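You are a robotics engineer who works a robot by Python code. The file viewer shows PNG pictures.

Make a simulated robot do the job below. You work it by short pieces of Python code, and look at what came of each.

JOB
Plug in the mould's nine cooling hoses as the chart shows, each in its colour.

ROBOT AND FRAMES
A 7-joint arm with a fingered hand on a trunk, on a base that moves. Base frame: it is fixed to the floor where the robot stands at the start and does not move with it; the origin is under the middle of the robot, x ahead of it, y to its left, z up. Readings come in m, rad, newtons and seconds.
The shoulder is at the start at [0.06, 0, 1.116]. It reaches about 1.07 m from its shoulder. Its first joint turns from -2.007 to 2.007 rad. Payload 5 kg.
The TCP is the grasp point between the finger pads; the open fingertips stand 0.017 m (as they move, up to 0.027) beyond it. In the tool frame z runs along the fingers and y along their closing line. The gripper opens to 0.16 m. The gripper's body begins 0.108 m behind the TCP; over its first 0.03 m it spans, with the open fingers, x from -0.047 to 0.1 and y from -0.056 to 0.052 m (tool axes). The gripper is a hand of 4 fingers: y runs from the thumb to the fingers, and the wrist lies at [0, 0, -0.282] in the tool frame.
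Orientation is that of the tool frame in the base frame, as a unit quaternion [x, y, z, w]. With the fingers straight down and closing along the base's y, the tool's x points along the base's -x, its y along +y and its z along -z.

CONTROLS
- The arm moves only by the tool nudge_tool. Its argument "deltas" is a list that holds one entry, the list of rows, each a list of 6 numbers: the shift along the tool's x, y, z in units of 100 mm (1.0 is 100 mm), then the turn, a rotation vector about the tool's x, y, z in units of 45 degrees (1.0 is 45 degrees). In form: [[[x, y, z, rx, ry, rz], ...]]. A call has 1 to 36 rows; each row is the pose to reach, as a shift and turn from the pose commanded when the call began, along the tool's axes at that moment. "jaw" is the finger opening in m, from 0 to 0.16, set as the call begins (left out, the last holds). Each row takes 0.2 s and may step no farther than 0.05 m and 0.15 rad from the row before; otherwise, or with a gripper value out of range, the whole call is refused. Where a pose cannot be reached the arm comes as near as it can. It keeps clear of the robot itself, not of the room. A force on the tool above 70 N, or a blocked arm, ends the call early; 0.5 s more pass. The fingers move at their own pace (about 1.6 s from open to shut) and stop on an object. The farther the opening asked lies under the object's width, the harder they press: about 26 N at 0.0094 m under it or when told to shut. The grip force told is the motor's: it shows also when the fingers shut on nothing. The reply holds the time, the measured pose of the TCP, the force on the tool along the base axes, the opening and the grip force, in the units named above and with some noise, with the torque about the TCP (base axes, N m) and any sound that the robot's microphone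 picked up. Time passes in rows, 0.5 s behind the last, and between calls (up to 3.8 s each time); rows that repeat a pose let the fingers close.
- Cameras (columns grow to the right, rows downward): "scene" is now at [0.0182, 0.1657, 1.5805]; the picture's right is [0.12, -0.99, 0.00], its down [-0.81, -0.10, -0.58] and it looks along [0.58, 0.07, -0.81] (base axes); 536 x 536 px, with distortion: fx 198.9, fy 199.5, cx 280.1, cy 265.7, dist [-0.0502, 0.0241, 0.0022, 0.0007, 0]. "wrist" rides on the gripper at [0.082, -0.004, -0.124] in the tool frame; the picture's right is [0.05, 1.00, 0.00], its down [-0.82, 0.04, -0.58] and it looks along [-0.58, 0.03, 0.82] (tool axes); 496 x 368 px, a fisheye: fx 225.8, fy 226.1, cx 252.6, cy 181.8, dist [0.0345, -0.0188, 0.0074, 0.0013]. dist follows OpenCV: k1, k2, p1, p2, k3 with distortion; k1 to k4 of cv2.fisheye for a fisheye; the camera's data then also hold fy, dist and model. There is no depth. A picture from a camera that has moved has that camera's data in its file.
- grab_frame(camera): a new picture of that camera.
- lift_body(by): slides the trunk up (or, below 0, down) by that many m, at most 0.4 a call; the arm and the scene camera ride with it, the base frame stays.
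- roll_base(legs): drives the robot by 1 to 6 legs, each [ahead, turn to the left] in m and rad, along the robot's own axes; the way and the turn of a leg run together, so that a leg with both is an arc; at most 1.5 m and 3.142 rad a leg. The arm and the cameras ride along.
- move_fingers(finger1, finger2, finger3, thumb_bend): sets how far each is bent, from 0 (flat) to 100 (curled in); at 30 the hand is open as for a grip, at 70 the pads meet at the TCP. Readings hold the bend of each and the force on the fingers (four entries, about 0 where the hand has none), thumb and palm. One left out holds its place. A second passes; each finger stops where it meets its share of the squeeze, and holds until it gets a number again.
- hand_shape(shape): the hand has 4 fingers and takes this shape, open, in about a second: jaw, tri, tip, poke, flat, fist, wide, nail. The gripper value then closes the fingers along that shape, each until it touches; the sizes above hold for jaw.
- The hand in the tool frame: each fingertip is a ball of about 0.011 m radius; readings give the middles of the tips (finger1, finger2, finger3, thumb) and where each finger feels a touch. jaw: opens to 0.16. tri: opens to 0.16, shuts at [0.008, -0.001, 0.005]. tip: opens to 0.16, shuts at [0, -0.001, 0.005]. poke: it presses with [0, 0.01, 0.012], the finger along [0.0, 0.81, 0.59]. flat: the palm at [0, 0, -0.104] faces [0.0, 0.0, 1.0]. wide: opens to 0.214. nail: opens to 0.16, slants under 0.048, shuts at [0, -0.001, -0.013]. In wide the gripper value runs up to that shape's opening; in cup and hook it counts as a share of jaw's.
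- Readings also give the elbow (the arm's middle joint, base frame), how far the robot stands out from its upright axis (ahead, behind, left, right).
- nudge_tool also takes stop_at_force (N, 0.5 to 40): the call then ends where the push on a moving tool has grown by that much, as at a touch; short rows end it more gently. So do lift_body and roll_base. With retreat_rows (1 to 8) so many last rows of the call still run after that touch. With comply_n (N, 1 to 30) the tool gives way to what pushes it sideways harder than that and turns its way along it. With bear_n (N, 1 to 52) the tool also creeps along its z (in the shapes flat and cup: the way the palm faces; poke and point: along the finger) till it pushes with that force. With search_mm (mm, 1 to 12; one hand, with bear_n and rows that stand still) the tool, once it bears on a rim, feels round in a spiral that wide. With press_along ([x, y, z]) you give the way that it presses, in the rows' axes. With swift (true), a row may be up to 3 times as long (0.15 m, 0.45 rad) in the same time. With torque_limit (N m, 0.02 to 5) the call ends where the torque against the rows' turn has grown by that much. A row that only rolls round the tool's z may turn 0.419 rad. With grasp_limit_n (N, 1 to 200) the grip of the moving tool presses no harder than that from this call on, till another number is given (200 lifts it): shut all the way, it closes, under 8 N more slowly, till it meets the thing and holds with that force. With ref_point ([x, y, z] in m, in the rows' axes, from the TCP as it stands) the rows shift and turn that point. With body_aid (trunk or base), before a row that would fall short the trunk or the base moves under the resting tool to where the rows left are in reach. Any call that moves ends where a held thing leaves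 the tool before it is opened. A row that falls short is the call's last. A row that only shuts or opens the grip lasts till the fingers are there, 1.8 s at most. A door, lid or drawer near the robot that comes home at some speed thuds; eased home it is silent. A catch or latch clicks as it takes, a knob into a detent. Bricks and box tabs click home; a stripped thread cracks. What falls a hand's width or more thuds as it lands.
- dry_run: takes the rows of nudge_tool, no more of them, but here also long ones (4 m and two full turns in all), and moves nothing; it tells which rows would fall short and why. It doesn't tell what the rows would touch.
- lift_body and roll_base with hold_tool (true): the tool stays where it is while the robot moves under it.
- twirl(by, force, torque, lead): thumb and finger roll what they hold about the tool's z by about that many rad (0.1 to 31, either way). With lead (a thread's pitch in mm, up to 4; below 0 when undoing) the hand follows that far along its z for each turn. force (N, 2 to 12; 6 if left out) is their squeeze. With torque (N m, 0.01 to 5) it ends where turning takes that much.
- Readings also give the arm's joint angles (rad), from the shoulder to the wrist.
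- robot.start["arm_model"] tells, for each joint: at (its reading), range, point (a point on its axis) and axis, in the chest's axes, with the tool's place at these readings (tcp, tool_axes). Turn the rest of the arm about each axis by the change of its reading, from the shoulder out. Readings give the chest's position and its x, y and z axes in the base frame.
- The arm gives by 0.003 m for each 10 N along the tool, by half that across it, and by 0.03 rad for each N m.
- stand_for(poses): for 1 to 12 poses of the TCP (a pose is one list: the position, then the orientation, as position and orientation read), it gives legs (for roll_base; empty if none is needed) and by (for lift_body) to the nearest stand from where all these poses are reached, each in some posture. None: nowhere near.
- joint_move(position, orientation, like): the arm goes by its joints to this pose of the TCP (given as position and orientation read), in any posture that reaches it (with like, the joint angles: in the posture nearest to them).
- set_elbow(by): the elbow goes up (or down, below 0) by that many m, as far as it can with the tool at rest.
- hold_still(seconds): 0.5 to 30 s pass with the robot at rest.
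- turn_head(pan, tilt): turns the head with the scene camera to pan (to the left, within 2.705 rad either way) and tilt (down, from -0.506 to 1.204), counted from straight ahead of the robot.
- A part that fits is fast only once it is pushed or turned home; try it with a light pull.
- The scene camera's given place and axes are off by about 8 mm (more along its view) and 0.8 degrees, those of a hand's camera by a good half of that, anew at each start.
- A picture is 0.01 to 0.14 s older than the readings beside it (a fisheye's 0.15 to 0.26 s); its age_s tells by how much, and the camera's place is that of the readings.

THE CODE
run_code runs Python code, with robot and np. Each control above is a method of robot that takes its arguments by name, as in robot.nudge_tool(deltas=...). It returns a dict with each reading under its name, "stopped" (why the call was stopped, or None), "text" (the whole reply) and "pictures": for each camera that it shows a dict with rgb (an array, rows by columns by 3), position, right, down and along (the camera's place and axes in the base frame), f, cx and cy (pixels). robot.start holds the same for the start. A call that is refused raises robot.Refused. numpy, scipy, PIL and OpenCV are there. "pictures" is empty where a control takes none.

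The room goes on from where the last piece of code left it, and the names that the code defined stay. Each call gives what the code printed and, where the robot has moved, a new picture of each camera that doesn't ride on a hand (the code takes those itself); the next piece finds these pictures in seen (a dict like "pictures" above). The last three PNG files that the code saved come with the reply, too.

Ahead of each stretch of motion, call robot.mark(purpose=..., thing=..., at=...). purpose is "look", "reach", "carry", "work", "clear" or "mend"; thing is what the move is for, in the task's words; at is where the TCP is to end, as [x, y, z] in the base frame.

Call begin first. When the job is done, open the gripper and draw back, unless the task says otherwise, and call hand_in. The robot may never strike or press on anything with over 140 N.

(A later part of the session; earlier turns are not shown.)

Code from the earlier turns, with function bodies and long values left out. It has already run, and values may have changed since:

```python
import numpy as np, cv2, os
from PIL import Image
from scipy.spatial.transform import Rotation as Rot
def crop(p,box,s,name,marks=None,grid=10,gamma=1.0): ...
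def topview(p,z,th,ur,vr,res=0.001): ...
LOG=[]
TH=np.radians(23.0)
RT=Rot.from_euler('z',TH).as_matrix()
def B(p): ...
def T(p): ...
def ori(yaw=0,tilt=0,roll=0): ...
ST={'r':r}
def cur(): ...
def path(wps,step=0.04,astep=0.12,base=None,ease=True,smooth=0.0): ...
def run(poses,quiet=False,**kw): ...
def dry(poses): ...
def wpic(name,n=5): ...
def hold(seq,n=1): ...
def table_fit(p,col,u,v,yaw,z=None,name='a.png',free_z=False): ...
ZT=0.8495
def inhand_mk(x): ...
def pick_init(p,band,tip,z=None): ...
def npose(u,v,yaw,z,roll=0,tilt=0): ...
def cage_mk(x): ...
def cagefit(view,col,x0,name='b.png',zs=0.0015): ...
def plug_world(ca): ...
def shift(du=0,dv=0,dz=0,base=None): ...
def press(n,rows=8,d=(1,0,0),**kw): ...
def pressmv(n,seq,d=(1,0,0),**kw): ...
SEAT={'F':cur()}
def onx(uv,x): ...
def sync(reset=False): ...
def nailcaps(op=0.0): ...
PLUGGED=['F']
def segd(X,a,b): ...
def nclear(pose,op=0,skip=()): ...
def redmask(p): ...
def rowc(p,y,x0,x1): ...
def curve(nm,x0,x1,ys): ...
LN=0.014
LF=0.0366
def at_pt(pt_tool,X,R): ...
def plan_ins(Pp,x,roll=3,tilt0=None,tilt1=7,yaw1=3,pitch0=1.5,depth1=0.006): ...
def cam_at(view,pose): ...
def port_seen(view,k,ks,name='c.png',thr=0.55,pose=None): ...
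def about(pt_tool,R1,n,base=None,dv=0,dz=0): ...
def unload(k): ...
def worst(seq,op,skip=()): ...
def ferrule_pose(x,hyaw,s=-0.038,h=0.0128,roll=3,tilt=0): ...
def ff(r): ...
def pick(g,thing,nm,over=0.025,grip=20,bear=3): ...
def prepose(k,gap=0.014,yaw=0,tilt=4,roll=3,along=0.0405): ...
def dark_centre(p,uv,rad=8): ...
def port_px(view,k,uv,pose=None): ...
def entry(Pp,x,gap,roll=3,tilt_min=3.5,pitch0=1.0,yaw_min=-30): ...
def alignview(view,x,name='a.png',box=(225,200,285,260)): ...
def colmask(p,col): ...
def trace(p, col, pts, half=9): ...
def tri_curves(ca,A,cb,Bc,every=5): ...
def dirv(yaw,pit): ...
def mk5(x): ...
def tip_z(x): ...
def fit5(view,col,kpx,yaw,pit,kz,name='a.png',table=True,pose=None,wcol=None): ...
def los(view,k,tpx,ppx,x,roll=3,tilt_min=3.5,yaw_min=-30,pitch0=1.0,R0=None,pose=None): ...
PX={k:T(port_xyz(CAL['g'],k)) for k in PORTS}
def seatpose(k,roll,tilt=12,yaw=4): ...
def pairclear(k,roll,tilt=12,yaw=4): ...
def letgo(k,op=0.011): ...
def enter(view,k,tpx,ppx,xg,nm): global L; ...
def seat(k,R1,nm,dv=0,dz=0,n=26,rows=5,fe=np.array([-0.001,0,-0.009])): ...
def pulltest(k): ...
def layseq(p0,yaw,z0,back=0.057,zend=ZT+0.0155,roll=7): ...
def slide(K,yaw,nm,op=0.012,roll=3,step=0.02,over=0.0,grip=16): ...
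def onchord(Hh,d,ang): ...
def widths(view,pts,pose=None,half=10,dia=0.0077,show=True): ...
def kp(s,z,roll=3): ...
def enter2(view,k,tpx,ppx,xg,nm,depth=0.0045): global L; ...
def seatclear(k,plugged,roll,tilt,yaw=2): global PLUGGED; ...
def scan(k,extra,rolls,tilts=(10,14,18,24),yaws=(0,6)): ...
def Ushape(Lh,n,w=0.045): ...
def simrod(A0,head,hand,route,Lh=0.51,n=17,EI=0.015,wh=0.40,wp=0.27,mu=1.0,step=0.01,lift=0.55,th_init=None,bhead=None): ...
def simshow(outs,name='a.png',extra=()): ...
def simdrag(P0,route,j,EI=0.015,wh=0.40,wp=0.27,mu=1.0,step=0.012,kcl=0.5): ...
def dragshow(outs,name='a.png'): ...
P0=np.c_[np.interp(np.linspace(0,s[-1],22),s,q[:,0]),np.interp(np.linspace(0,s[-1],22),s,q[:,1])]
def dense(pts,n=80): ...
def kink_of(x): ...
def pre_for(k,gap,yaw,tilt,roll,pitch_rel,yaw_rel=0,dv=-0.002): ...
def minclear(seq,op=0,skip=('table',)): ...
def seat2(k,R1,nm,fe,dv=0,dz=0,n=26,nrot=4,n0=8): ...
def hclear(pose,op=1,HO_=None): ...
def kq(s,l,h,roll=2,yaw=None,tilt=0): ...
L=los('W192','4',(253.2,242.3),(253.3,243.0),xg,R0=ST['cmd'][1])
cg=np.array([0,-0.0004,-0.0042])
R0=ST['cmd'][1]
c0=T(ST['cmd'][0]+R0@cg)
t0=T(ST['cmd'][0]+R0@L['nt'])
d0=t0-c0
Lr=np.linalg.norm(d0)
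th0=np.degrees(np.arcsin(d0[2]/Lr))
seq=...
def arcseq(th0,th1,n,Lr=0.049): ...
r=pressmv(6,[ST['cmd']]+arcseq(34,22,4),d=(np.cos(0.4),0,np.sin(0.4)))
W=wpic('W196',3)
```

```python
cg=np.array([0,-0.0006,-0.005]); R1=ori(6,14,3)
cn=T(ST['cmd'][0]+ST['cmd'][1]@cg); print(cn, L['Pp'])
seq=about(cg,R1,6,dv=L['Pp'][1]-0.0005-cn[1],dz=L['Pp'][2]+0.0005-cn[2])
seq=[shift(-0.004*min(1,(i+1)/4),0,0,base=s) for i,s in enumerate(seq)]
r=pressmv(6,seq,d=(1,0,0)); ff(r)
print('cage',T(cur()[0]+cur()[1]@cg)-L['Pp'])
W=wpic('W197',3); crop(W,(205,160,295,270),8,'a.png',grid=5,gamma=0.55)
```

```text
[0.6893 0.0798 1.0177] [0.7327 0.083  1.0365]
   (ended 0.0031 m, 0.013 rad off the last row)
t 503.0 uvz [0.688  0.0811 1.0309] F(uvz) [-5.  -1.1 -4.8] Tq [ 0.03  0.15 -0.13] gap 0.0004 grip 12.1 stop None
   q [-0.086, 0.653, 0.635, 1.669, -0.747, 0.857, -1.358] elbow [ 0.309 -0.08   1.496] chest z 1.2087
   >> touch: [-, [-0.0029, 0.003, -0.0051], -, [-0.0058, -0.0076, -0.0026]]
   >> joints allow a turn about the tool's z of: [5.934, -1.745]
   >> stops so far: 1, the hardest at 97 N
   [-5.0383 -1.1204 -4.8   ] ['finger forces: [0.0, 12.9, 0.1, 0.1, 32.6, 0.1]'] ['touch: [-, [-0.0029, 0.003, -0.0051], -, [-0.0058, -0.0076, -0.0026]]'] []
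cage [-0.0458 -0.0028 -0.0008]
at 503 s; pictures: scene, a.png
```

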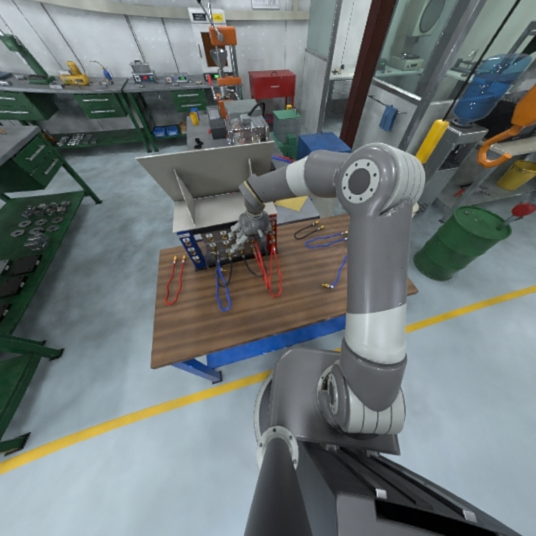

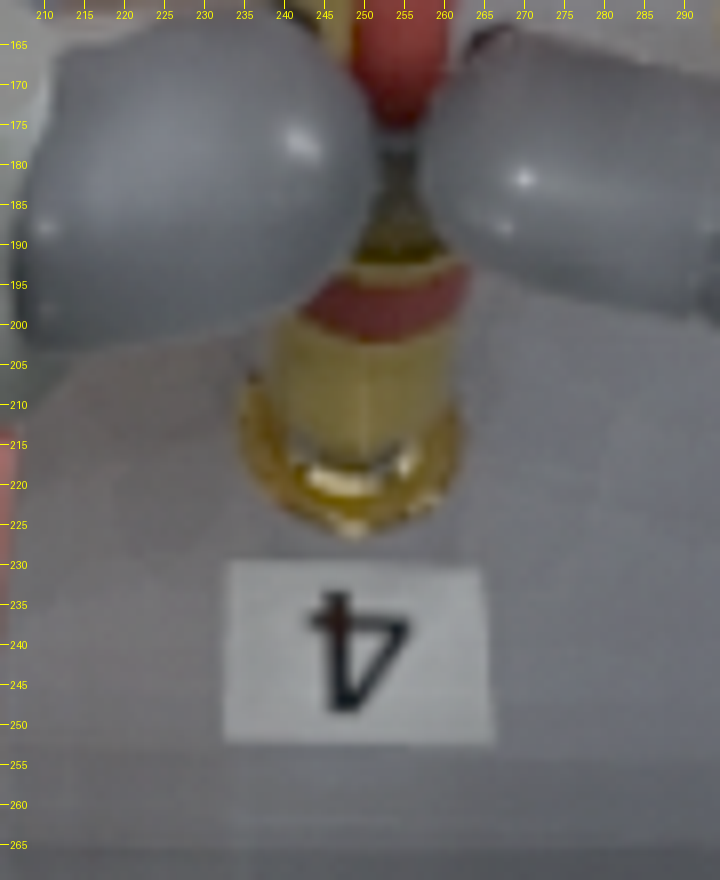

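```python
xg=cagefit('W197','red',[-0.0006,-0.006,0.036,10,-4],zs=0.003)
c_,a_=cage_mk(xg); p_,R_=cur()
print('axis',RT.T@R_@a_,'tip',T(p_+R_@(c_+LN*a_))-L['Pp'],'kink',T(p_+R_@(c_-LF*a_))-L['Pp'])
print('port',port_px('W197','4',(248.6,213.2),cur()), port_px('W197','4',(248.6,213.2),ST['cmd']))
print(ST['r']['text'])
for k in SEAT: print(k, T(SEAT[k][0])-PX[k], Rot.from_matrix(ori(0,0,0).T@SEAT[k][1]).as_rotvec(degrees=True).round(0))
```

```text
cage: y -0.0008 z -0.0044 along 0.0338 pitch 4.5 yaw -4.6 cost 152
axis [0.9882 0.0081 0.1529] tip [ 0.0015 -0.0026  0.0059] kink [-0.0485 -0.003  -0.0018]
port [0.7327 0.0828 1.0351] [0.7327 0.0828 1.0351]
time: 503.0
position: [0.6016, 0.3435, 1.0309]
orientation: [-0.242, 0.963, 0.051, 0.109]
force: [-4.2, -3.0, -4.8]
wrist_torque: [-0.03, 0.15, -0.13]
finger_gap: 0.0004
grasp_force: 12.1
shape: nail
bend: [17.0, 74.0, 27.0, 60.0]
finger forces: [0.0, 12.9, 0.1, 0.1, 32.6, 0.1]
fingertips: [[0.0298, 0.1047, -0.0001], [0.0, 0.0109, -0.0112], [-0.0302, 0.0937, 0.0032], [-0.0006, -0.0158, -0.0132]]
touch: [-, [-0.0029, 0.003, -0.0051], -, [-0.0058, -0.0076, -0.0026]]
joint angles: [-0.086, 0.653, 0.635, 1.669, -0.747, 0.857, -1.358]
elbow: [0.316, 0.047, 1.496]
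joints allow a turn about the tool's z of: [5.934, -1.745]
trunk travel left (down, up): [-0.818, 0.172]
robot x, y, heading: [0.0014, 0.0005, -0.001]
stands out: [0.647, 0.302, 0.458, 0.345]
chest position: [-0.0005, 0.0002, 1.2087]
chest axes: [[1.0, -0.0002, 0.0], [0.0002, 1.0, 0.0002], [0.0, -0.0002, 1.0]]
head pan, tilt: [0.117, 0.953]
stops so far: 1, the hardest at 97 N
F [-0.0435  0.0013 -0.0115] [-3. -5. -0.]
12 [-0.0398 -0.0028 -0.0091] [-3. -7. -3.]
11 [-0.0409  0.0011 -0.0107] [ -2. -11.  -1.]
8 [-0.036   0.0001 -0.0082] [ -3. -13.  -4.]
9 [-0.0356 -0.0022 -0.0096] [-3. -8. -3.]
10 [-0.0406 -0.0005 -0.0034] [-3. -6. -3.]
5 [-0.0352  0.0005 -0.0055] [ -3. -12.  -2.]
E [-0.0366 -0.0015 -0.0079] [-17. -15.  -7.]
at 503 s; pictures: b.png
```

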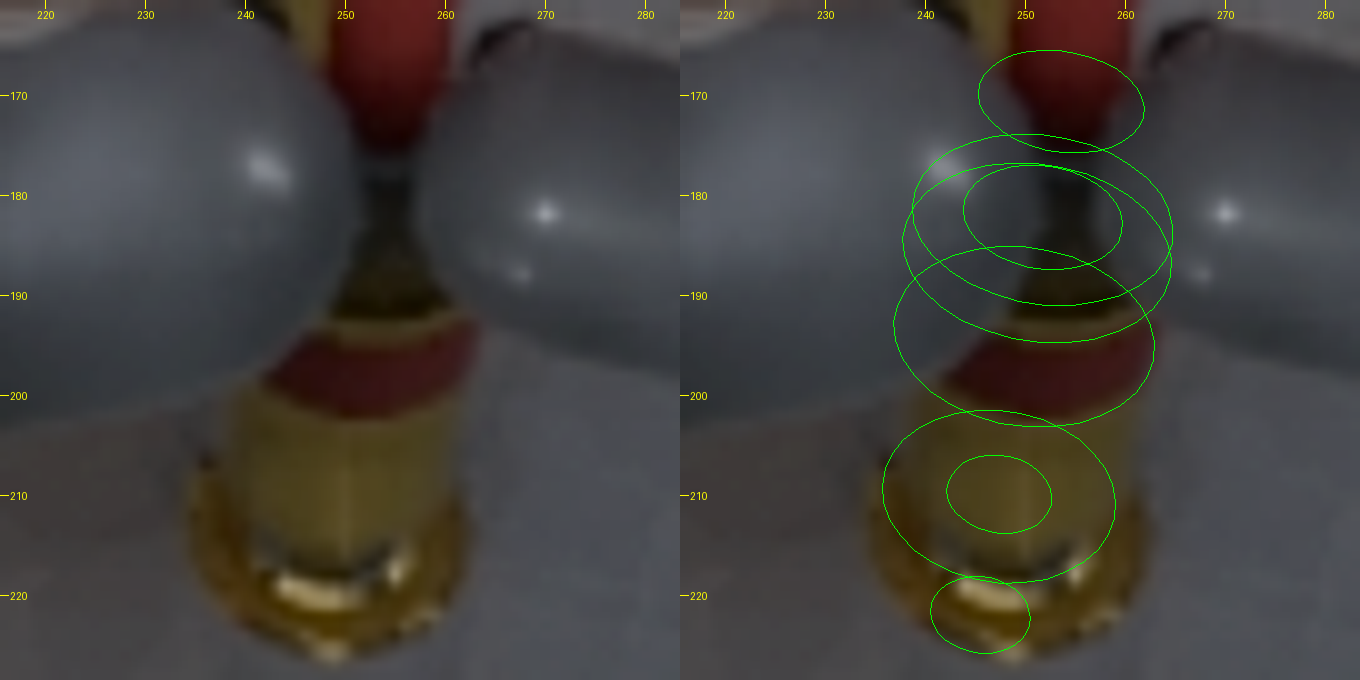

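```python
for ti in (5,8,11,14):
    for yw in (4,7,10):
        for ro in (3,10):
            print(ti,yw,ro,seatclear('4',PLUGGED,ro,ti,yw))
```

```text
5 4 3 {'top': (-0.0035, 'f32'), 'foot': (-0.0035, 'f32'), 'chart': (-0.0015, 'body0'), 'mould': (0.0059, 'f31')}
5 4 10 {'foot': (-0.0044, 'f32'), 'top': (-0.004, 'f32'), 'chart': (-0.0025, 'body0'), 'mould': (0.0057, 'f31')}
5 7 3 {'chart': (-0.0035, 'body0'), 'foot': (-0.0005, 'f32'), 'top': (0.0004, 'f32'), 'mould': (0.0109, 'f32')}
5 7 10 {'chart': (-0.0052, 'body0'), 'foot': (-0.0017, 'f32'), 'top': (-0.0006, 'f32'), 'mould': (0.0106, 'f31')}
5 10 3 {'chart': (-0.0054, 'body0'), 'foot': (0.0023, 'f32'), 'top': (0.0039, 'f32'), 'mould': (0.0148, 'f32')}
5 10 10 {'chart': (-0.0078, 'body0'), 'foot': (0.0006, 'f32'), 'top': (0.0026, 'f32'), 'mould': (0.0147, 'f31')}
8 4 3 {'top': (-0.0008, 'f32'), 'foot': (0.0005, 'f32'), 'chart': (0.0048, 'body0'), 'mould': (0.006, 'f30')}
8 4 10 {'top': (-0.0018, 'f31'), 'foot': (-0.001, 'f32'), 'chart': (0.0038, 'body0'), 'mould': (0.0059, 'f30')}
8 7 3 {'chart': (0.0028, 'body0'), 'top': (0.0031, 'f32'), 'foot': (0.0036, 'f32'), 'mould': (0.0117, 'f30')}
8 7 10 {'chart': (0.0011, 'body0'), 'foot': (0.0019, 'f32'), 'top': (0.0022, 'f32'), 'mould': (0.0115, 'f31')}
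8 10 3 {'chart': (0.0008, 'body0'), 'foot': (0.0066, 'f32'), 'top': (0.007, 'f32'), 'mould': (0.017, 'f31')}
8 10 10 {'chart': (-0.0017, 'body0'), 'foot': (0.0031, 'body0'), 'top': (0.0057, 'f32'), 'mould': (0.0164, 'f31')}
11 4 3 {'top': (0.0019, 'f31'), 'foot': (0.0042, 'f32'), 'mould': (0.0059, 'f30'), 'chart': (0.0111, 'body0')}
11 4 10 {'top': (-0.0001, 'f31'), 'foot': (0.0026, 'f32'), 'mould': (0.0058, 'f30'), 'chart': (0.0101, 'body0')}
11 7 3 {'top': (0.0058, 'f32'), 'foot': (0.0073, 'f32'), 'chart': (0.0091, 'body0'), 'mould': (0.0116, 'f30')}
11 7 10 {'top': (0.0041, 'f31'), 'foot': (0.0054, 'f32'), 'chart': (0.0073, 'body0'), 'mould': (0.0115, 'f30')}
11 10 3 {'chart': (0.007, 'body0'), 'top': (0.0097, 'f32'), 'foot': (0.0104, 'f32'), 'mould': (0.0174, 'f30')}
11 10 10 {'chart': (0.0046, 'body0'), 'foot': (0.0062, 'body0'), 'top': (0.0084, 'f31'), 'mould': (0.0172, 'f30')}
14 4 3 {'top': (0.0037, 'f31'), 'mould': (0.0059, 'f30'), 'foot': (0.008, 'f32'), 'chart': (0.0174, 'body0')}
14 4 10 {'top': (0.0013, 'f31'), 'foot': (0.0057, 'f32'), 'mould': (0.0058, 'f30'), 'chart': (0.0164, 'body0')}
14 7 3 {'top': (0.0079, 'f31'), 'foot': (0.0111, 'f32'), 'mould': (0.0117, 'f30'), 'chart': (0.0153, 'body0')}
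14 7 10 {'top': (0.0056, 'f31'), 'foot': (0.0086, 'f32'), 'mould': (0.0115, 'f30'), 'chart': (0.0136, 'body0')}
14 10 3 {'top': (0.0122, 'f31'), 'chart': (0.0133, 'body0'), 'foot': (0.0142, 'f32'), 'mould': (0.0174, 'f30')}
14 10 10 {'top': (0.0099, 'f31'), 'foot': (0.01, 'body0'), 'chart': (0.0108, 'body0'), 'mould': (0.0172, 'f30')}
at 503 s; pictures: none, as the robot has not moved
```

```python
cg=np.array([0,-0.0008,-0.004]); R1=ori(6.5,10,3)
seq=about(cg,R1,3,dv=0.002,dz=0.0005)
r=pressmv(8,hold(seq,1),d=(1,0,0)); ff(r)
print('cage',T(cur()[0]+cur()[1]@cg)-L['Pp'])
W=wpic('W198',3); crop(W,(205,160,295,270),8,'a.png',grid=5,gamma=0.55)
```

```text
(ended 0.0010 m, 0.008 rad off the last row)
t 504.2 uvz [0.6886 0.0834 1.031 ] F(uvz) [-4.3 -3.  -2.4] Tq [ 0.02  0.05 -0.16] gap 0.0005 grip 12.1 stop None
   q [-0.089, 0.695, 0.649, 1.59, -0.74, 0.976, -1.457] elbow [ 0.323 -0.085  1.484] chest z 1.2088
   >> touch: [-, [-0.0023, 0.0035, -0.0043], -, [-0.0065, -0.0092, -0.0006]]
   >> joints allow a turn about the tool's z of: [6.283, -1.745]
   >> stops so far: 1, the hardest at 97 N
   [-4.3357 -3.0482 -2.4   ] ['finger forces: [0.1, 10.0, 0.0, 0.0, 21.6, 0.0]'] ['touch: [-, [-0.0023, 0.0035, -0.0043], -, [-0.0065, -0.0092, -0.0006]]'] []
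cage [-0.0447 -0.0008 -0.0016]
at 505 s; pictures: scene, a.png
```

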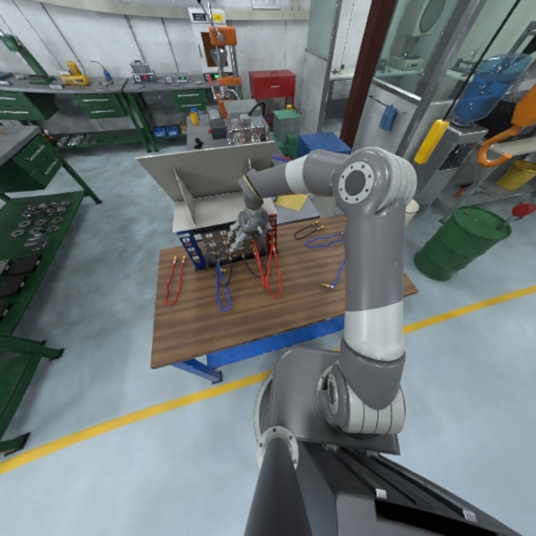

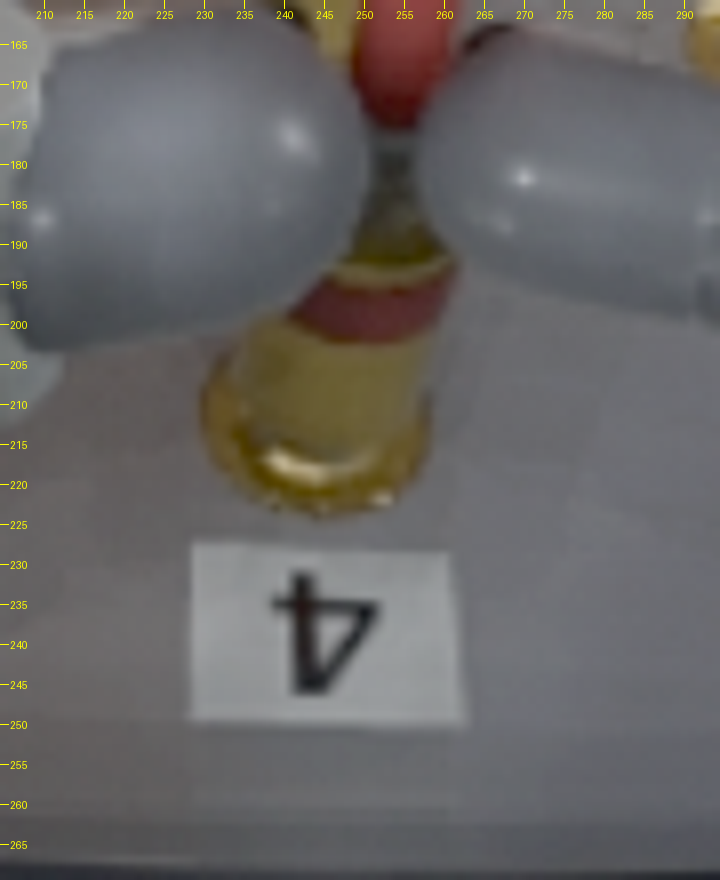

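```python
R1=ori(5,10.5,3)
seq=about(cg,R1,2,dv=-0.002,dz=0.0)
r=pressmv(12,hold(seq,1),d=(1,0,0),grasp_limit_n=25); ff(r)
print('cage',T(cur()[0]+cur()[1]@cg)-L['Pp'])
if 'snap' not in r['text']:
    r=pressmv(26,[ST['cmd']]*5); ff(r); print('cage',T(cur()[0]+cur()[1]@cg)-L['Pp'])
W=wpic('W199',3); crop(W,(205,160,295,270),8,'a.png',grid=5,gamma=0.55)
```

```text
(ended 0.0035 m, 0.002 rad off the last row)
t 505.7 uvz [0.6913 0.0836 1.0315] F(uvz) [-10.2  -1.1  -3.2] Tq [-0.    0.04 -0.08] gap 0.0001 grip 24.7 stop None
   q [-0.099, 0.691, 0.637, 1.592, -0.744, 0.965, -1.421] elbow [ 0.323 -0.081  1.487] chest z 1.2083
   >> touch: [-, [-0.0033, 0.0027, -0.0033], -, [-0.006, -0.0078, -0.003]]
   >> joints allow a turn about the tool's z of: [6.109, -1.745]
   >> stops so far: 1, the hardest at 97 N
   [-10.2382  -1.0859  -3.2   ] ['finger forces: [0.0, 22.5, 0.0, 0.1, 26.0, 0.1]'] ['touch: [-, [-0.0033, 0.0027, -0.0033], -, [-0.006, -0.0078, -0.003]]'] []
cage [-0.042  -0.0005 -0.0011]
   (ended 0.0050 m, 0.005 rad off the last row)
t 507.1 uvz [0.6962 0.0843 1.0327] F(uvz) [-14.9  -2.3  -3.7] Tq [ 0.02 -0.07 -0.1 ] gap 0.0001 grip 25.2 stop None
   q [-0.11, 0.709, 0.632, 1.562, -0.749, 0.981, -1.431] elbow [ 0.327 -0.081  1.48 ] chest z 1.2081
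   >> touch: [-, [-0.0029, 0.0033, -0.004], [-0.0408, 0.079, -0.0419], [-0.0058, -0.0086, -0.0014]]
   >> joints allow a turn about the tool's z of: [6.109, -1.745]
   >> heard: snap
   >> stops so far: 1, the hardest at 97 N
   [-20.9983  -3.1454  -3.6   ] ['finger forces: [0.0, 23.0, 1.3, 0.0, 35.3, 0.1]'] ['touch: [-, [-0.0029, 0.0033, -0.004], [-0.0408, 0.079, -0.0419], [-0.0058, -0.0086, -0.0014]]'] ['heard: snap']
cage [-0.0372  0.0002  0.0001]
at 507 s; pictures: scene, a.png
```

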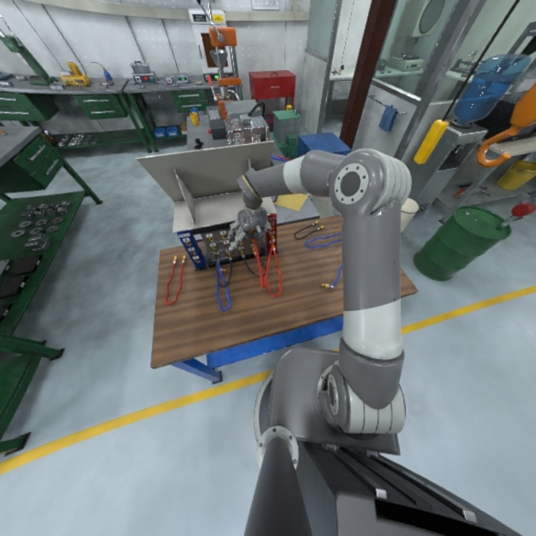

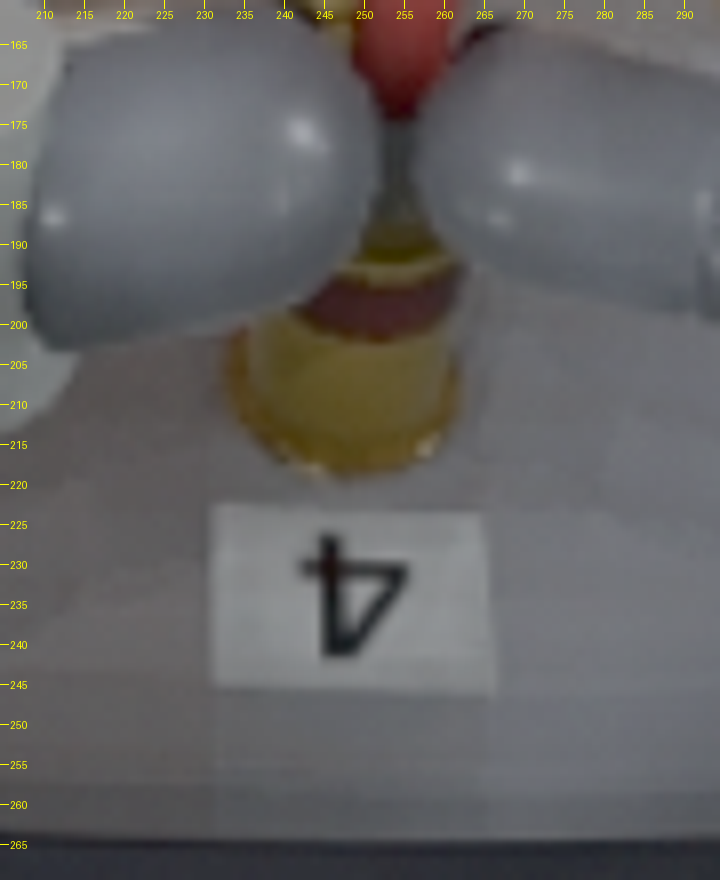

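```python
SEAT['4']=cur()
robot.mark(purpose='work',thing='light pull on the plug in port 4',at=[float(x) for x in shift(-0.003,0,0)[0]])
r=run([shift(-0.004,-0.0005,-0.0007),shift(-0.008,-0.001,-0.0015),shift(-0.0105,-0.001,-0.002)],grasp_limit_n=10); ff(r)
print(T(cur()[0]-SEAT['4'][0]))
W=wpic('W200',3); crop(W,(205,160,295,270),8,'a.png',grid=5,gamma=0.55)
```

```text
t 508.2 uvz [0.696  0.0838 1.0323] F(uvz) [ 1.9  1.1 -0.3] Tq [ 0.01  0.05 -0.04] gap 0.0001 grip 10.3 stop None
   q [-0.103, 0.696, 0.634, 1.583, -0.747, 0.96, -1.422] elbow [ 0.321 -0.08   1.483] chest z 1.2076
   >> touch: [-, [-0.0018, 0.003, -0.004], -, [-0.0051, -0.0067, -0.0026]]
   >> joints allow a turn about the tool's z of: [6.109, -1.745]
   >> stops so far: 1, the hardest at 97 N
   [ 1.8609  1.0569 -0.3   ] ['finger forces: [0.0, 14.0, 0.0, 0.0, 14.0, 0.0]'] ['touch: [-, [-0.0018, 0.003, -0.004], -, [-0.0051, -0.0067, -0.0026]]'] []
[-0.0002 -0.0005 -0.0004]
at 508 s; pictures: scene, a.png
```

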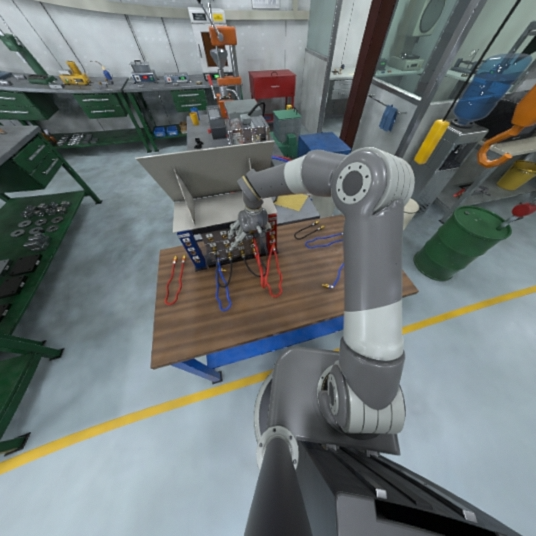

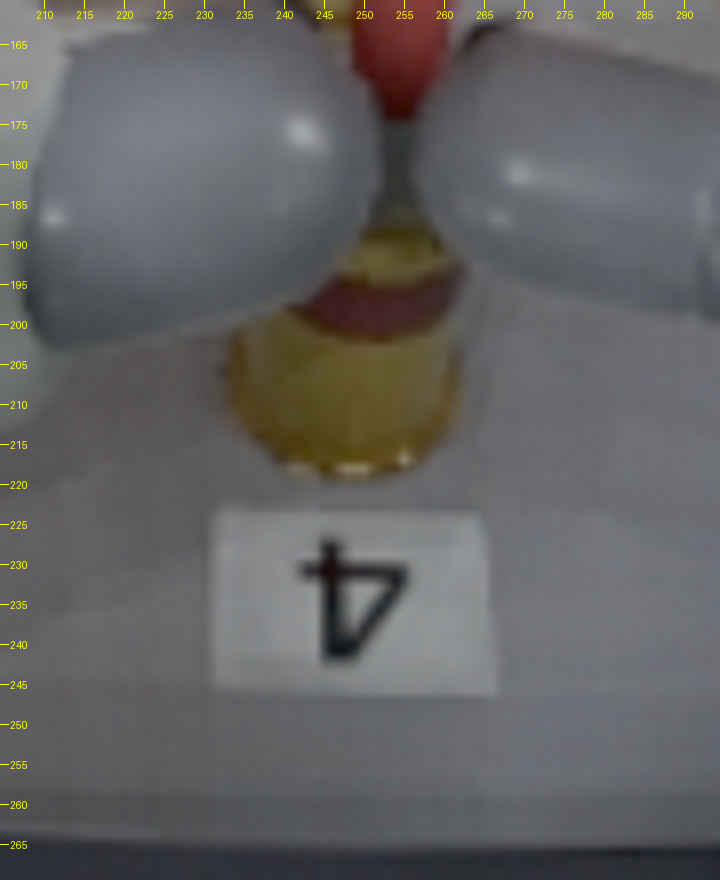

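```python
PLUGGED.append('4')
r=letgo('4')
print(P0)
```

```text
t 509.9 uvz [0.6882 0.082  1.0324] F(uvz) [-0.1 -0.1  0.2] Tq [0.02 0.01 0.01] gap 0.0114 grip 0.1 stop None
   q [-0.093, 0.677, 0.639, 1.614, -0.738, 0.944, -1.412] elbow [ 0.317 -0.082  1.489] chest z 1.2083
   >> joints allow a turn about the tool's z of: [6.109, -1.745]
   >> stops so far: 1, the hardest at 97 N
   [-0.1311 -0.053   0.2   ] ['finger forces: [0.0, 0.0, 0.0, 0.0, 0.1, 0.1]'] [] []
[[0.8    0.443 ]
 [0.7765 0.441 ]
 [0.7532 0.4445]
 [0.7305 0.4508]
 [0.7077 0.4572]
 [0.6844 0.4608]
 [0.6609 0.4598]
 [0.6374 0.4578]
 [0.6141 0.4611]
 [0.5929 0.4713]
 [0.5761 0.4876]
 [0.5789 0.5098]
 [0.5979 0.5227]
 [0.6213 0.5214]
 [0.6448 0.5188]
 [0.6684 0.5181]
 [0.6917 0.5146]
 [0.7141 0.5073]
 [0.7361 0.4985]
 [0.7584 0.4908]
 [0.7815 0.4864]
 [0.805  0.488 ]]
at 510 s; pictures: scene
```

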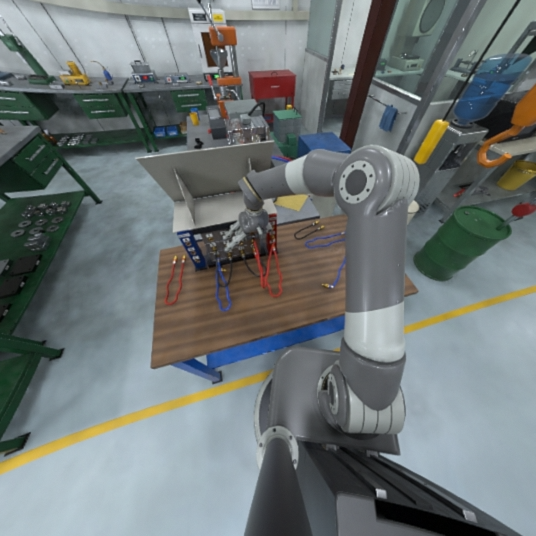

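```python
hov=npose(0.637,0.458,0,ZT+0.058,roll=5)
wps=[shift(-0.012,0,0.022),(B([0.63,0.16,1.08]),ori(4,6,4)),(B([0.62,0.39,1.02]),ori(0,0,5)),hov]
seq=hold(path(wps,step=0.04,smooth=2.5),1)
mc=minclear(seq[2:],1); print(dry(seq)['text'].split('\n')[0],len(seq))
robot.mark(purpose='reach',thing='third red hose',at=[float(x) for x in npose(0.637,0.458,0,ZT+0.0128,roll=5)[0]])
if mc>0.005:
    r=run(seq,jaw=0.018,stop_at_force=None) if False else run(seq,jaw=0.018); ff(r)
    W=wpic('W201',3); c=cam_at('W201',ST['cmd'])
    topview(c,ZT+0.0035,TH,(0.50,0.88),(0.28,0.60),0.0004).save('a.png')
    Image.fromarray(W['rgb']).resize((992,736),Image.LANCZOS).save('b.png')
```

```text
min clear (0.0328, 'hose4', 'th1') row 0 end (0.0544, 'blue', 'body0')
every row is in reach 16
t 513.6 uvz [0.6389 0.4583 0.8916] F(uvz) [-0.4  0.2  0.3] Tq [-0.01 -0.02  0.02] gap 0.0167 grip 0.1 stop None
   q [-0.857, 1.237, 0.524, 0.862, -0.843, 1.276, -1.066] elbow [0.384 0.159 1.303] chest z 1.2082
   >> joints allow a turn about the tool's z of: [4.712, -1.92]
   >> stops so far: 1, the hardest at 97 N
   [-0.3682  0.1563  0.3   ] ['finger forces: [0.0, 0.1, 0.0, 0.0, 0.1, 0.0]'] [] []
at 514 s; pictures: scene, a.png, b.png
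```

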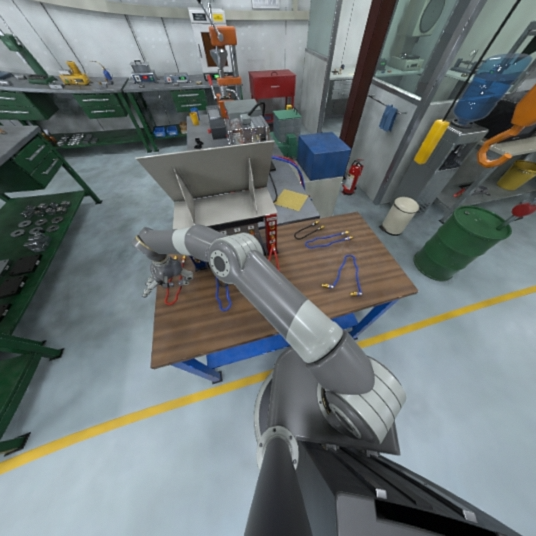

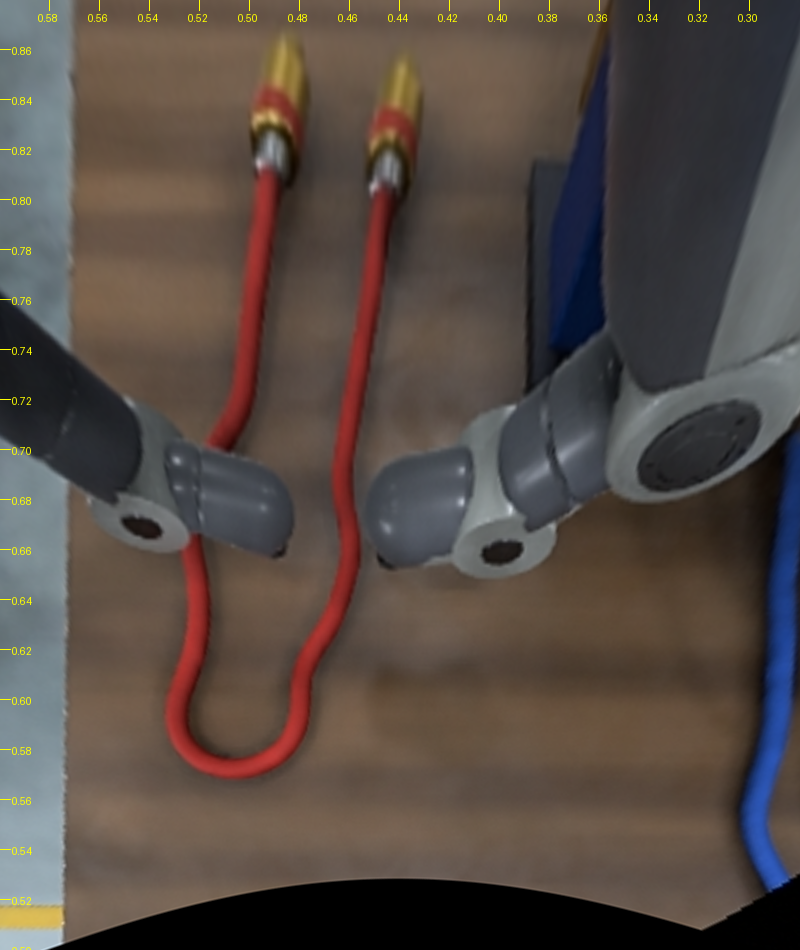

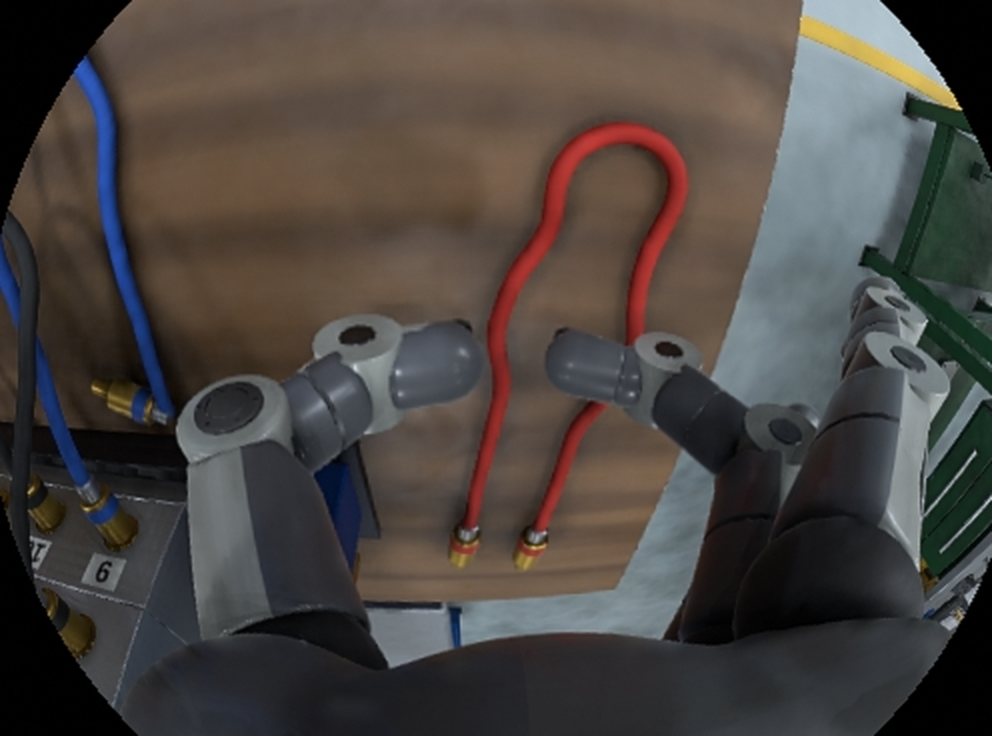

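```python
g=npose(0.652,0.460,-3,ZT+0.0128,roll=5)
seq=hold(path([npose(0.651,0.460,-3,ZT+0.028,roll=5),g],step=0.014),0)
end=npose(0.435,0.365,12,ZT+0.0145,roll=5)
print(dry(seq+[end])['text'].split('\n')[0])
r=run(seq,stop_at_force=6); ff(r)
g=ST['cmd']
r=run([g,g],jaw=0,grasp_limit_n=12); ff(r)
W=wpic('W202',2); crop(W,(205,140,305,230),8,'a.png',grid=5,gamma=0.6)
```

```text
every row is in reach
   (ended 0.0018 m, 0.008 rad off the last row)
t 516.5 uvz [0.6514 0.461  0.8501] F(uvz) [-0.3 -1.2  3.8] Tq [-0.12 -0.01  0.01] gap 0.018 grip 0.1 stop stopped in row 5: the force on the tool changed by as much as was asked; the commanded pose now lies on the row's line, as far along as the tool got
   q [-0.888, 1.349, 0.499, 0.726, -0.84, 1.281, -1.059] elbow [0.386 0.174 1.262] chest z 1.2082
   >> touch: [-, -, -, [0.0004, -0.0219, -0.0019]]
   >> joints allow a turn about the tool's z of: [4.363, -1.92]
   >> stops so far: 1, the hardest at 97 N
   >> stopped in row 5: the force on the tool changed by as much as was asked; the commanded pose now lies on the row's line, as far along as the tool got
   [-0.2848 -1.1828  3.8   ] ['finger forces: [0.1, 0.1, 0.1, 0.1, 3.4, 0.1]'] ['touch: [-, -, -, [0.0004, -0.0219, -0.0019]]'] []
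t 518.0 uvz [0.6515 0.4608 0.8497] F(uvz) [-0.  -0.7  2.8] Tq [ 0.01  0.05 -0.03] gap 0.0001 grip 11.3 stop None
   q [-0.887, 1.349, 0.499, 0.728, -0.838, 1.278, -1.059] elbow [0.388 0.175 1.259] chest z 1.2082
   >> touch: [-, -, -, [0.0002, -0.0143, -0.0006]]
   >> joints allow a turn about the tool's z of: [4.363, -1.92]
   >> stops so far: 1, the hardest at 97 N
   [ 0.3821 -0.3795  2.3   ] ['finger forces: [0.1, 0.0, 0.1, 0.0, 0.4, 0.0]'] ['touch: [-, -, -, [0.0002, -0.0143, -0.0006]]'] []
at 518 s; pictures: scene, a.png
```

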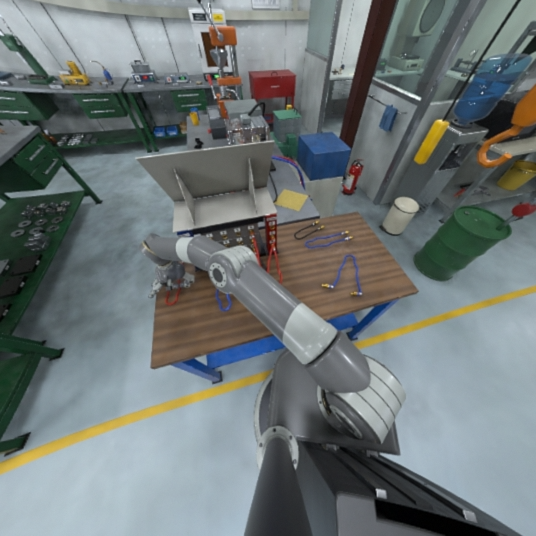

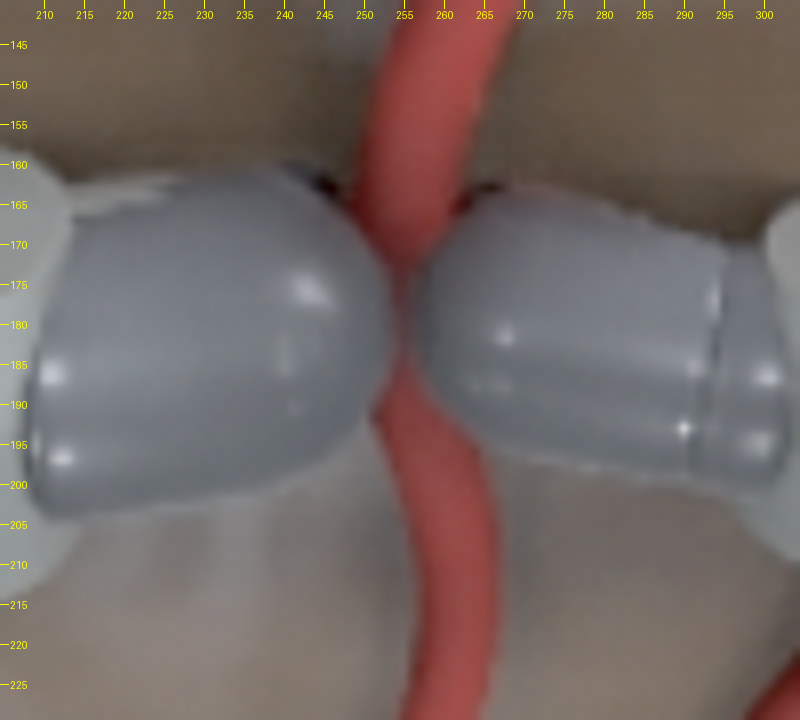

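```python
end=npose(0.435,0.365,14,ZT+0.016,roll=5)
seq=hold(path([npose(0.645,0.457,-2,ZT+0.021,roll=5),npose(0.46,0.376,13,ZT+0.021,roll=5),end],step=0.028,smooth=2),1)
robot.mark(purpose='carry',thing='third red hose, drawn into reach',at=[float(x) for x in end[0]])
r=run(seq); ff(r)
W=wpic('W203',3); c=cam_at('W203',ST['cmd'])
topview(c,ZT+0.0035,TH,(0.32,0.76),(0.18,0.58),0.0005).save('a.png')
Image.fromarray(W['rgb']).resize((992,736),Image.LANCZOS).save('b.png')
```

```text
t 520.4 uvz [0.436  0.3678 0.8532] F(uvz) [1.2 1.3 3.3] Tq [ 0.26  0.16 -0.09] gap 0.0001 grip 12.2 stop None
   q [-0.719, 0.878, 0.555, 1.833, -0.826, 0.656, -0.719] elbow [0.353 0.096 1.432] chest z 1.2083
   >> touch: [[0.0307, 0.0965, 0.0124], -, -, -]
   >> joints allow a turn about the tool's z of: [5.061, -2.443]
   >> stops so far: 1, the hardest at 97 N
   [1.2165 1.3304 3.3   ] ['finger forces: [3.2, 0.1, 0.1, 0.0, 0.1, 0.0]'] ['touch: [[0.0307, 0.0965, 0.0124], -, -, -]'] []
at 520 s; pictures: scene, a.png, b.png
```

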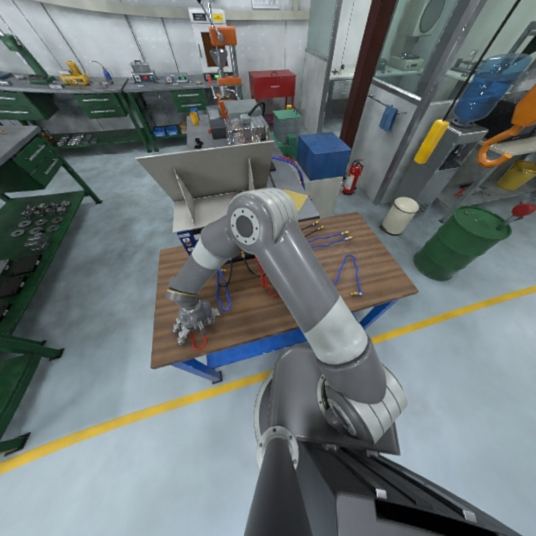

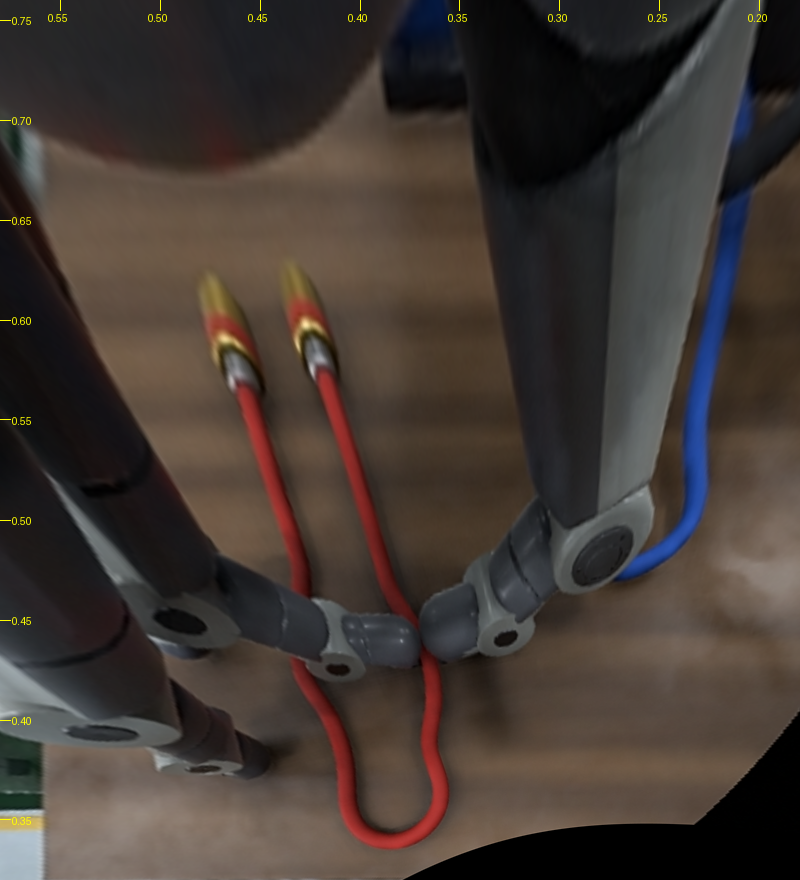

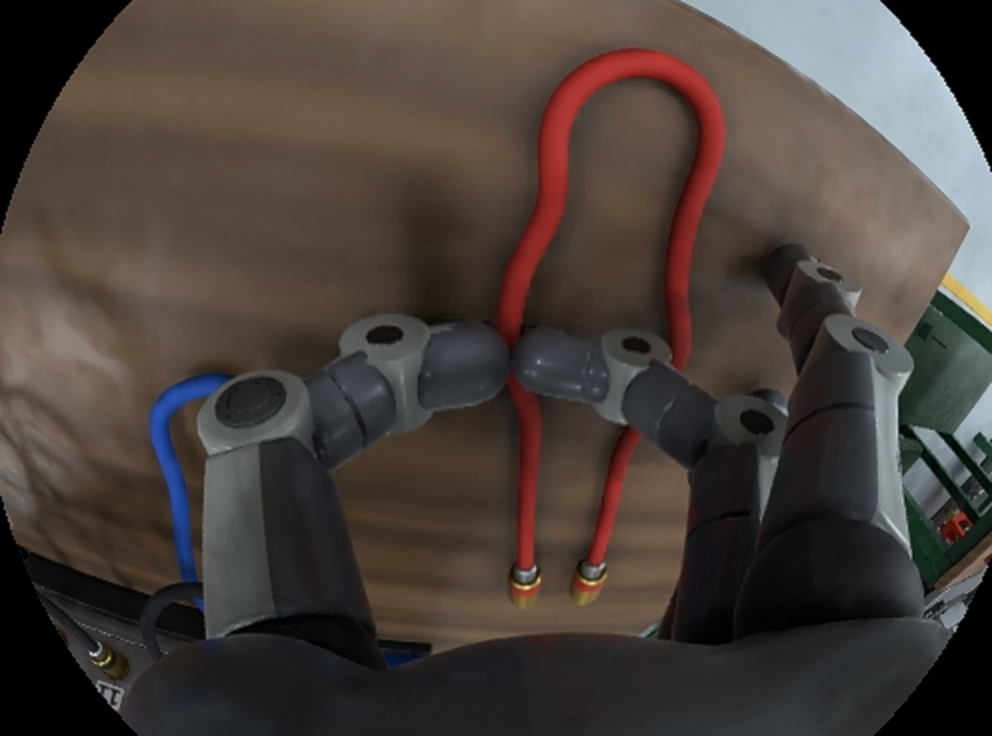

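```python
for t in LOG[-6:]:
    print([l for l in t.split('\n') if l.startswith(('bend','fingertips'))])
crop(W,(240,265,320,315),12,'a.png',grid=5,gamma=0.7)
```

```text
['bend: [16.0, 74.0, 28.0, 60.0]', 'fingertips: [[0.0302, 0.1056, -0.0006], [-0.0004, 0.0101, -0.01], [-0.03, 0.0936, 0.0049], [0.0, -0.0156, -0.0121]]']
['bend: [2.0, 72.0, 5.0, 58.0]', 'fingertips: [[0.03, 0.1243, -0.0144], [-0.0008, 0.0159, -0.0119], [-0.0301, 0.1189, -0.0088], [0.0002, -0.0192, -0.0145]]']
['bend: [2.0, 71.0, 5.0, 56.0]', 'fingertips: [[0.0305, 0.1246, -0.015], [0.0005, 0.0193, -0.0114], [-0.0301, 0.1193, -0.0108], [0.0006, -0.0223, -0.014]]']
['bend: [2.0, 71.0, 5.0, 56.0]', 'fingertips: [[0.0305, 0.1246, -0.015], [0.0005, 0.0193, -0.0114], [-0.0301, 0.1193, -0.0108], [0.0003, -0.0212, -0.0141]]']
['bend: [7.0, 74.0, 9.0, 86.0]', 'fingertips: [[0.0302, 0.1175, -0.0093], [-0.0001, 0.0094, -0.0111], [-0.0299, 0.1137, -0.0064], [0.0, -0.0143, -0.0136]]']
['bend: [25.0, 74.0, 16.0, 86.0]', 'fingertips: [[0.03, 0.0971, 0.0027], [-0.0001, 0.0094, -0.0111], [-0.0302, 0.1067, -0.0004], [0.0, -0.0143, -0.0136]]']
at 520 s; pictures: a.png
```

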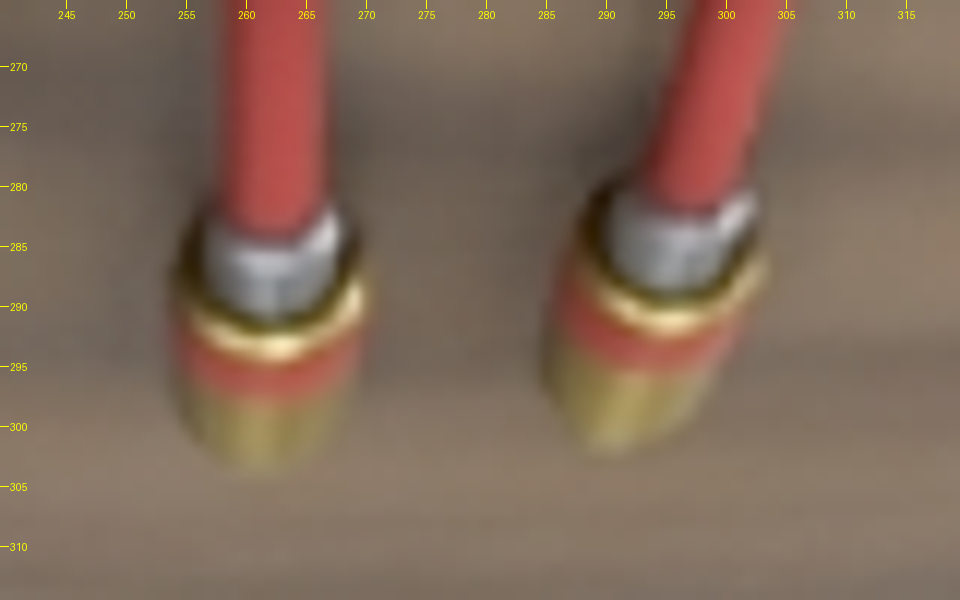

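```python
u0,v0,y0=pick_init(c,(262,294),(261,301)); print(u0,v0,y0)
x=table_fit(c,'red',u0,v0,17); K=kink_of(x); print(K)
hov=npose(K[0]-0.012*np.cos(np.radians(x[2])),K[1]-0.012*np.sin(np.radians(x[2])),x[2],ZT+0.05,roll=5)
robot.mark(purpose='reach',thing='third red hose, first plug',at=[float(q) for q in npose(K[0],K[1],x[2],ZT+0.0128,roll=5)[0]])
seq=[ST['cmd']]+hold(path([shift(0.004,0.001,0.022),hov],step=0.035,smooth=2),1)
r=run(seq,jaw=0.018); ff(r)
W=wpic('W204',3); c=cam_at('W204',ST['cmd'])
a=np.array([np.cos(np.radians(x[2])),np.sin(np.radians(x[2]))])
x=table_fit(c,'red',*x,name='b.png'); K=kink_of(x); print(K)
crop(W,(190,100,330,240),6,'a.png',grid=10,gamma=0.7)
```

```text
0.5887909613162383 0.4224578978183231 14.752790252192959
plug [ 0.5761  0.4179 16.547 ] cost 60.8
[0.5606 0.4133]
t 522.9 uvz [0.5491 0.4116 0.8858] F(uvz) [-0.5  0.4  0.8] Tq [-0.   -0.03 -0.01] gap 0.0191 grip 0.0 stop None
   q [-0.717, 1.03, 0.595, 1.388, -0.827, 1.005, -1.096] elbow [0.381 0.105 1.381] chest z 1.2082
   >> joints allow a turn about the tool's z of: [5.411, -1.92]
   >> stops so far: 1, the hardest at 97 N
   [-0.4742  0.4185  0.8   ] ['finger forces: [0.1, 0.1, 0.0, 0.0, 0.0, 0.1]'] [] []
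plug [ 0.5815  0.4186 16.8213] cost 77.0
[0.5661 0.414 ]
at 523 s; pictures: scene, b.png, a.png
```

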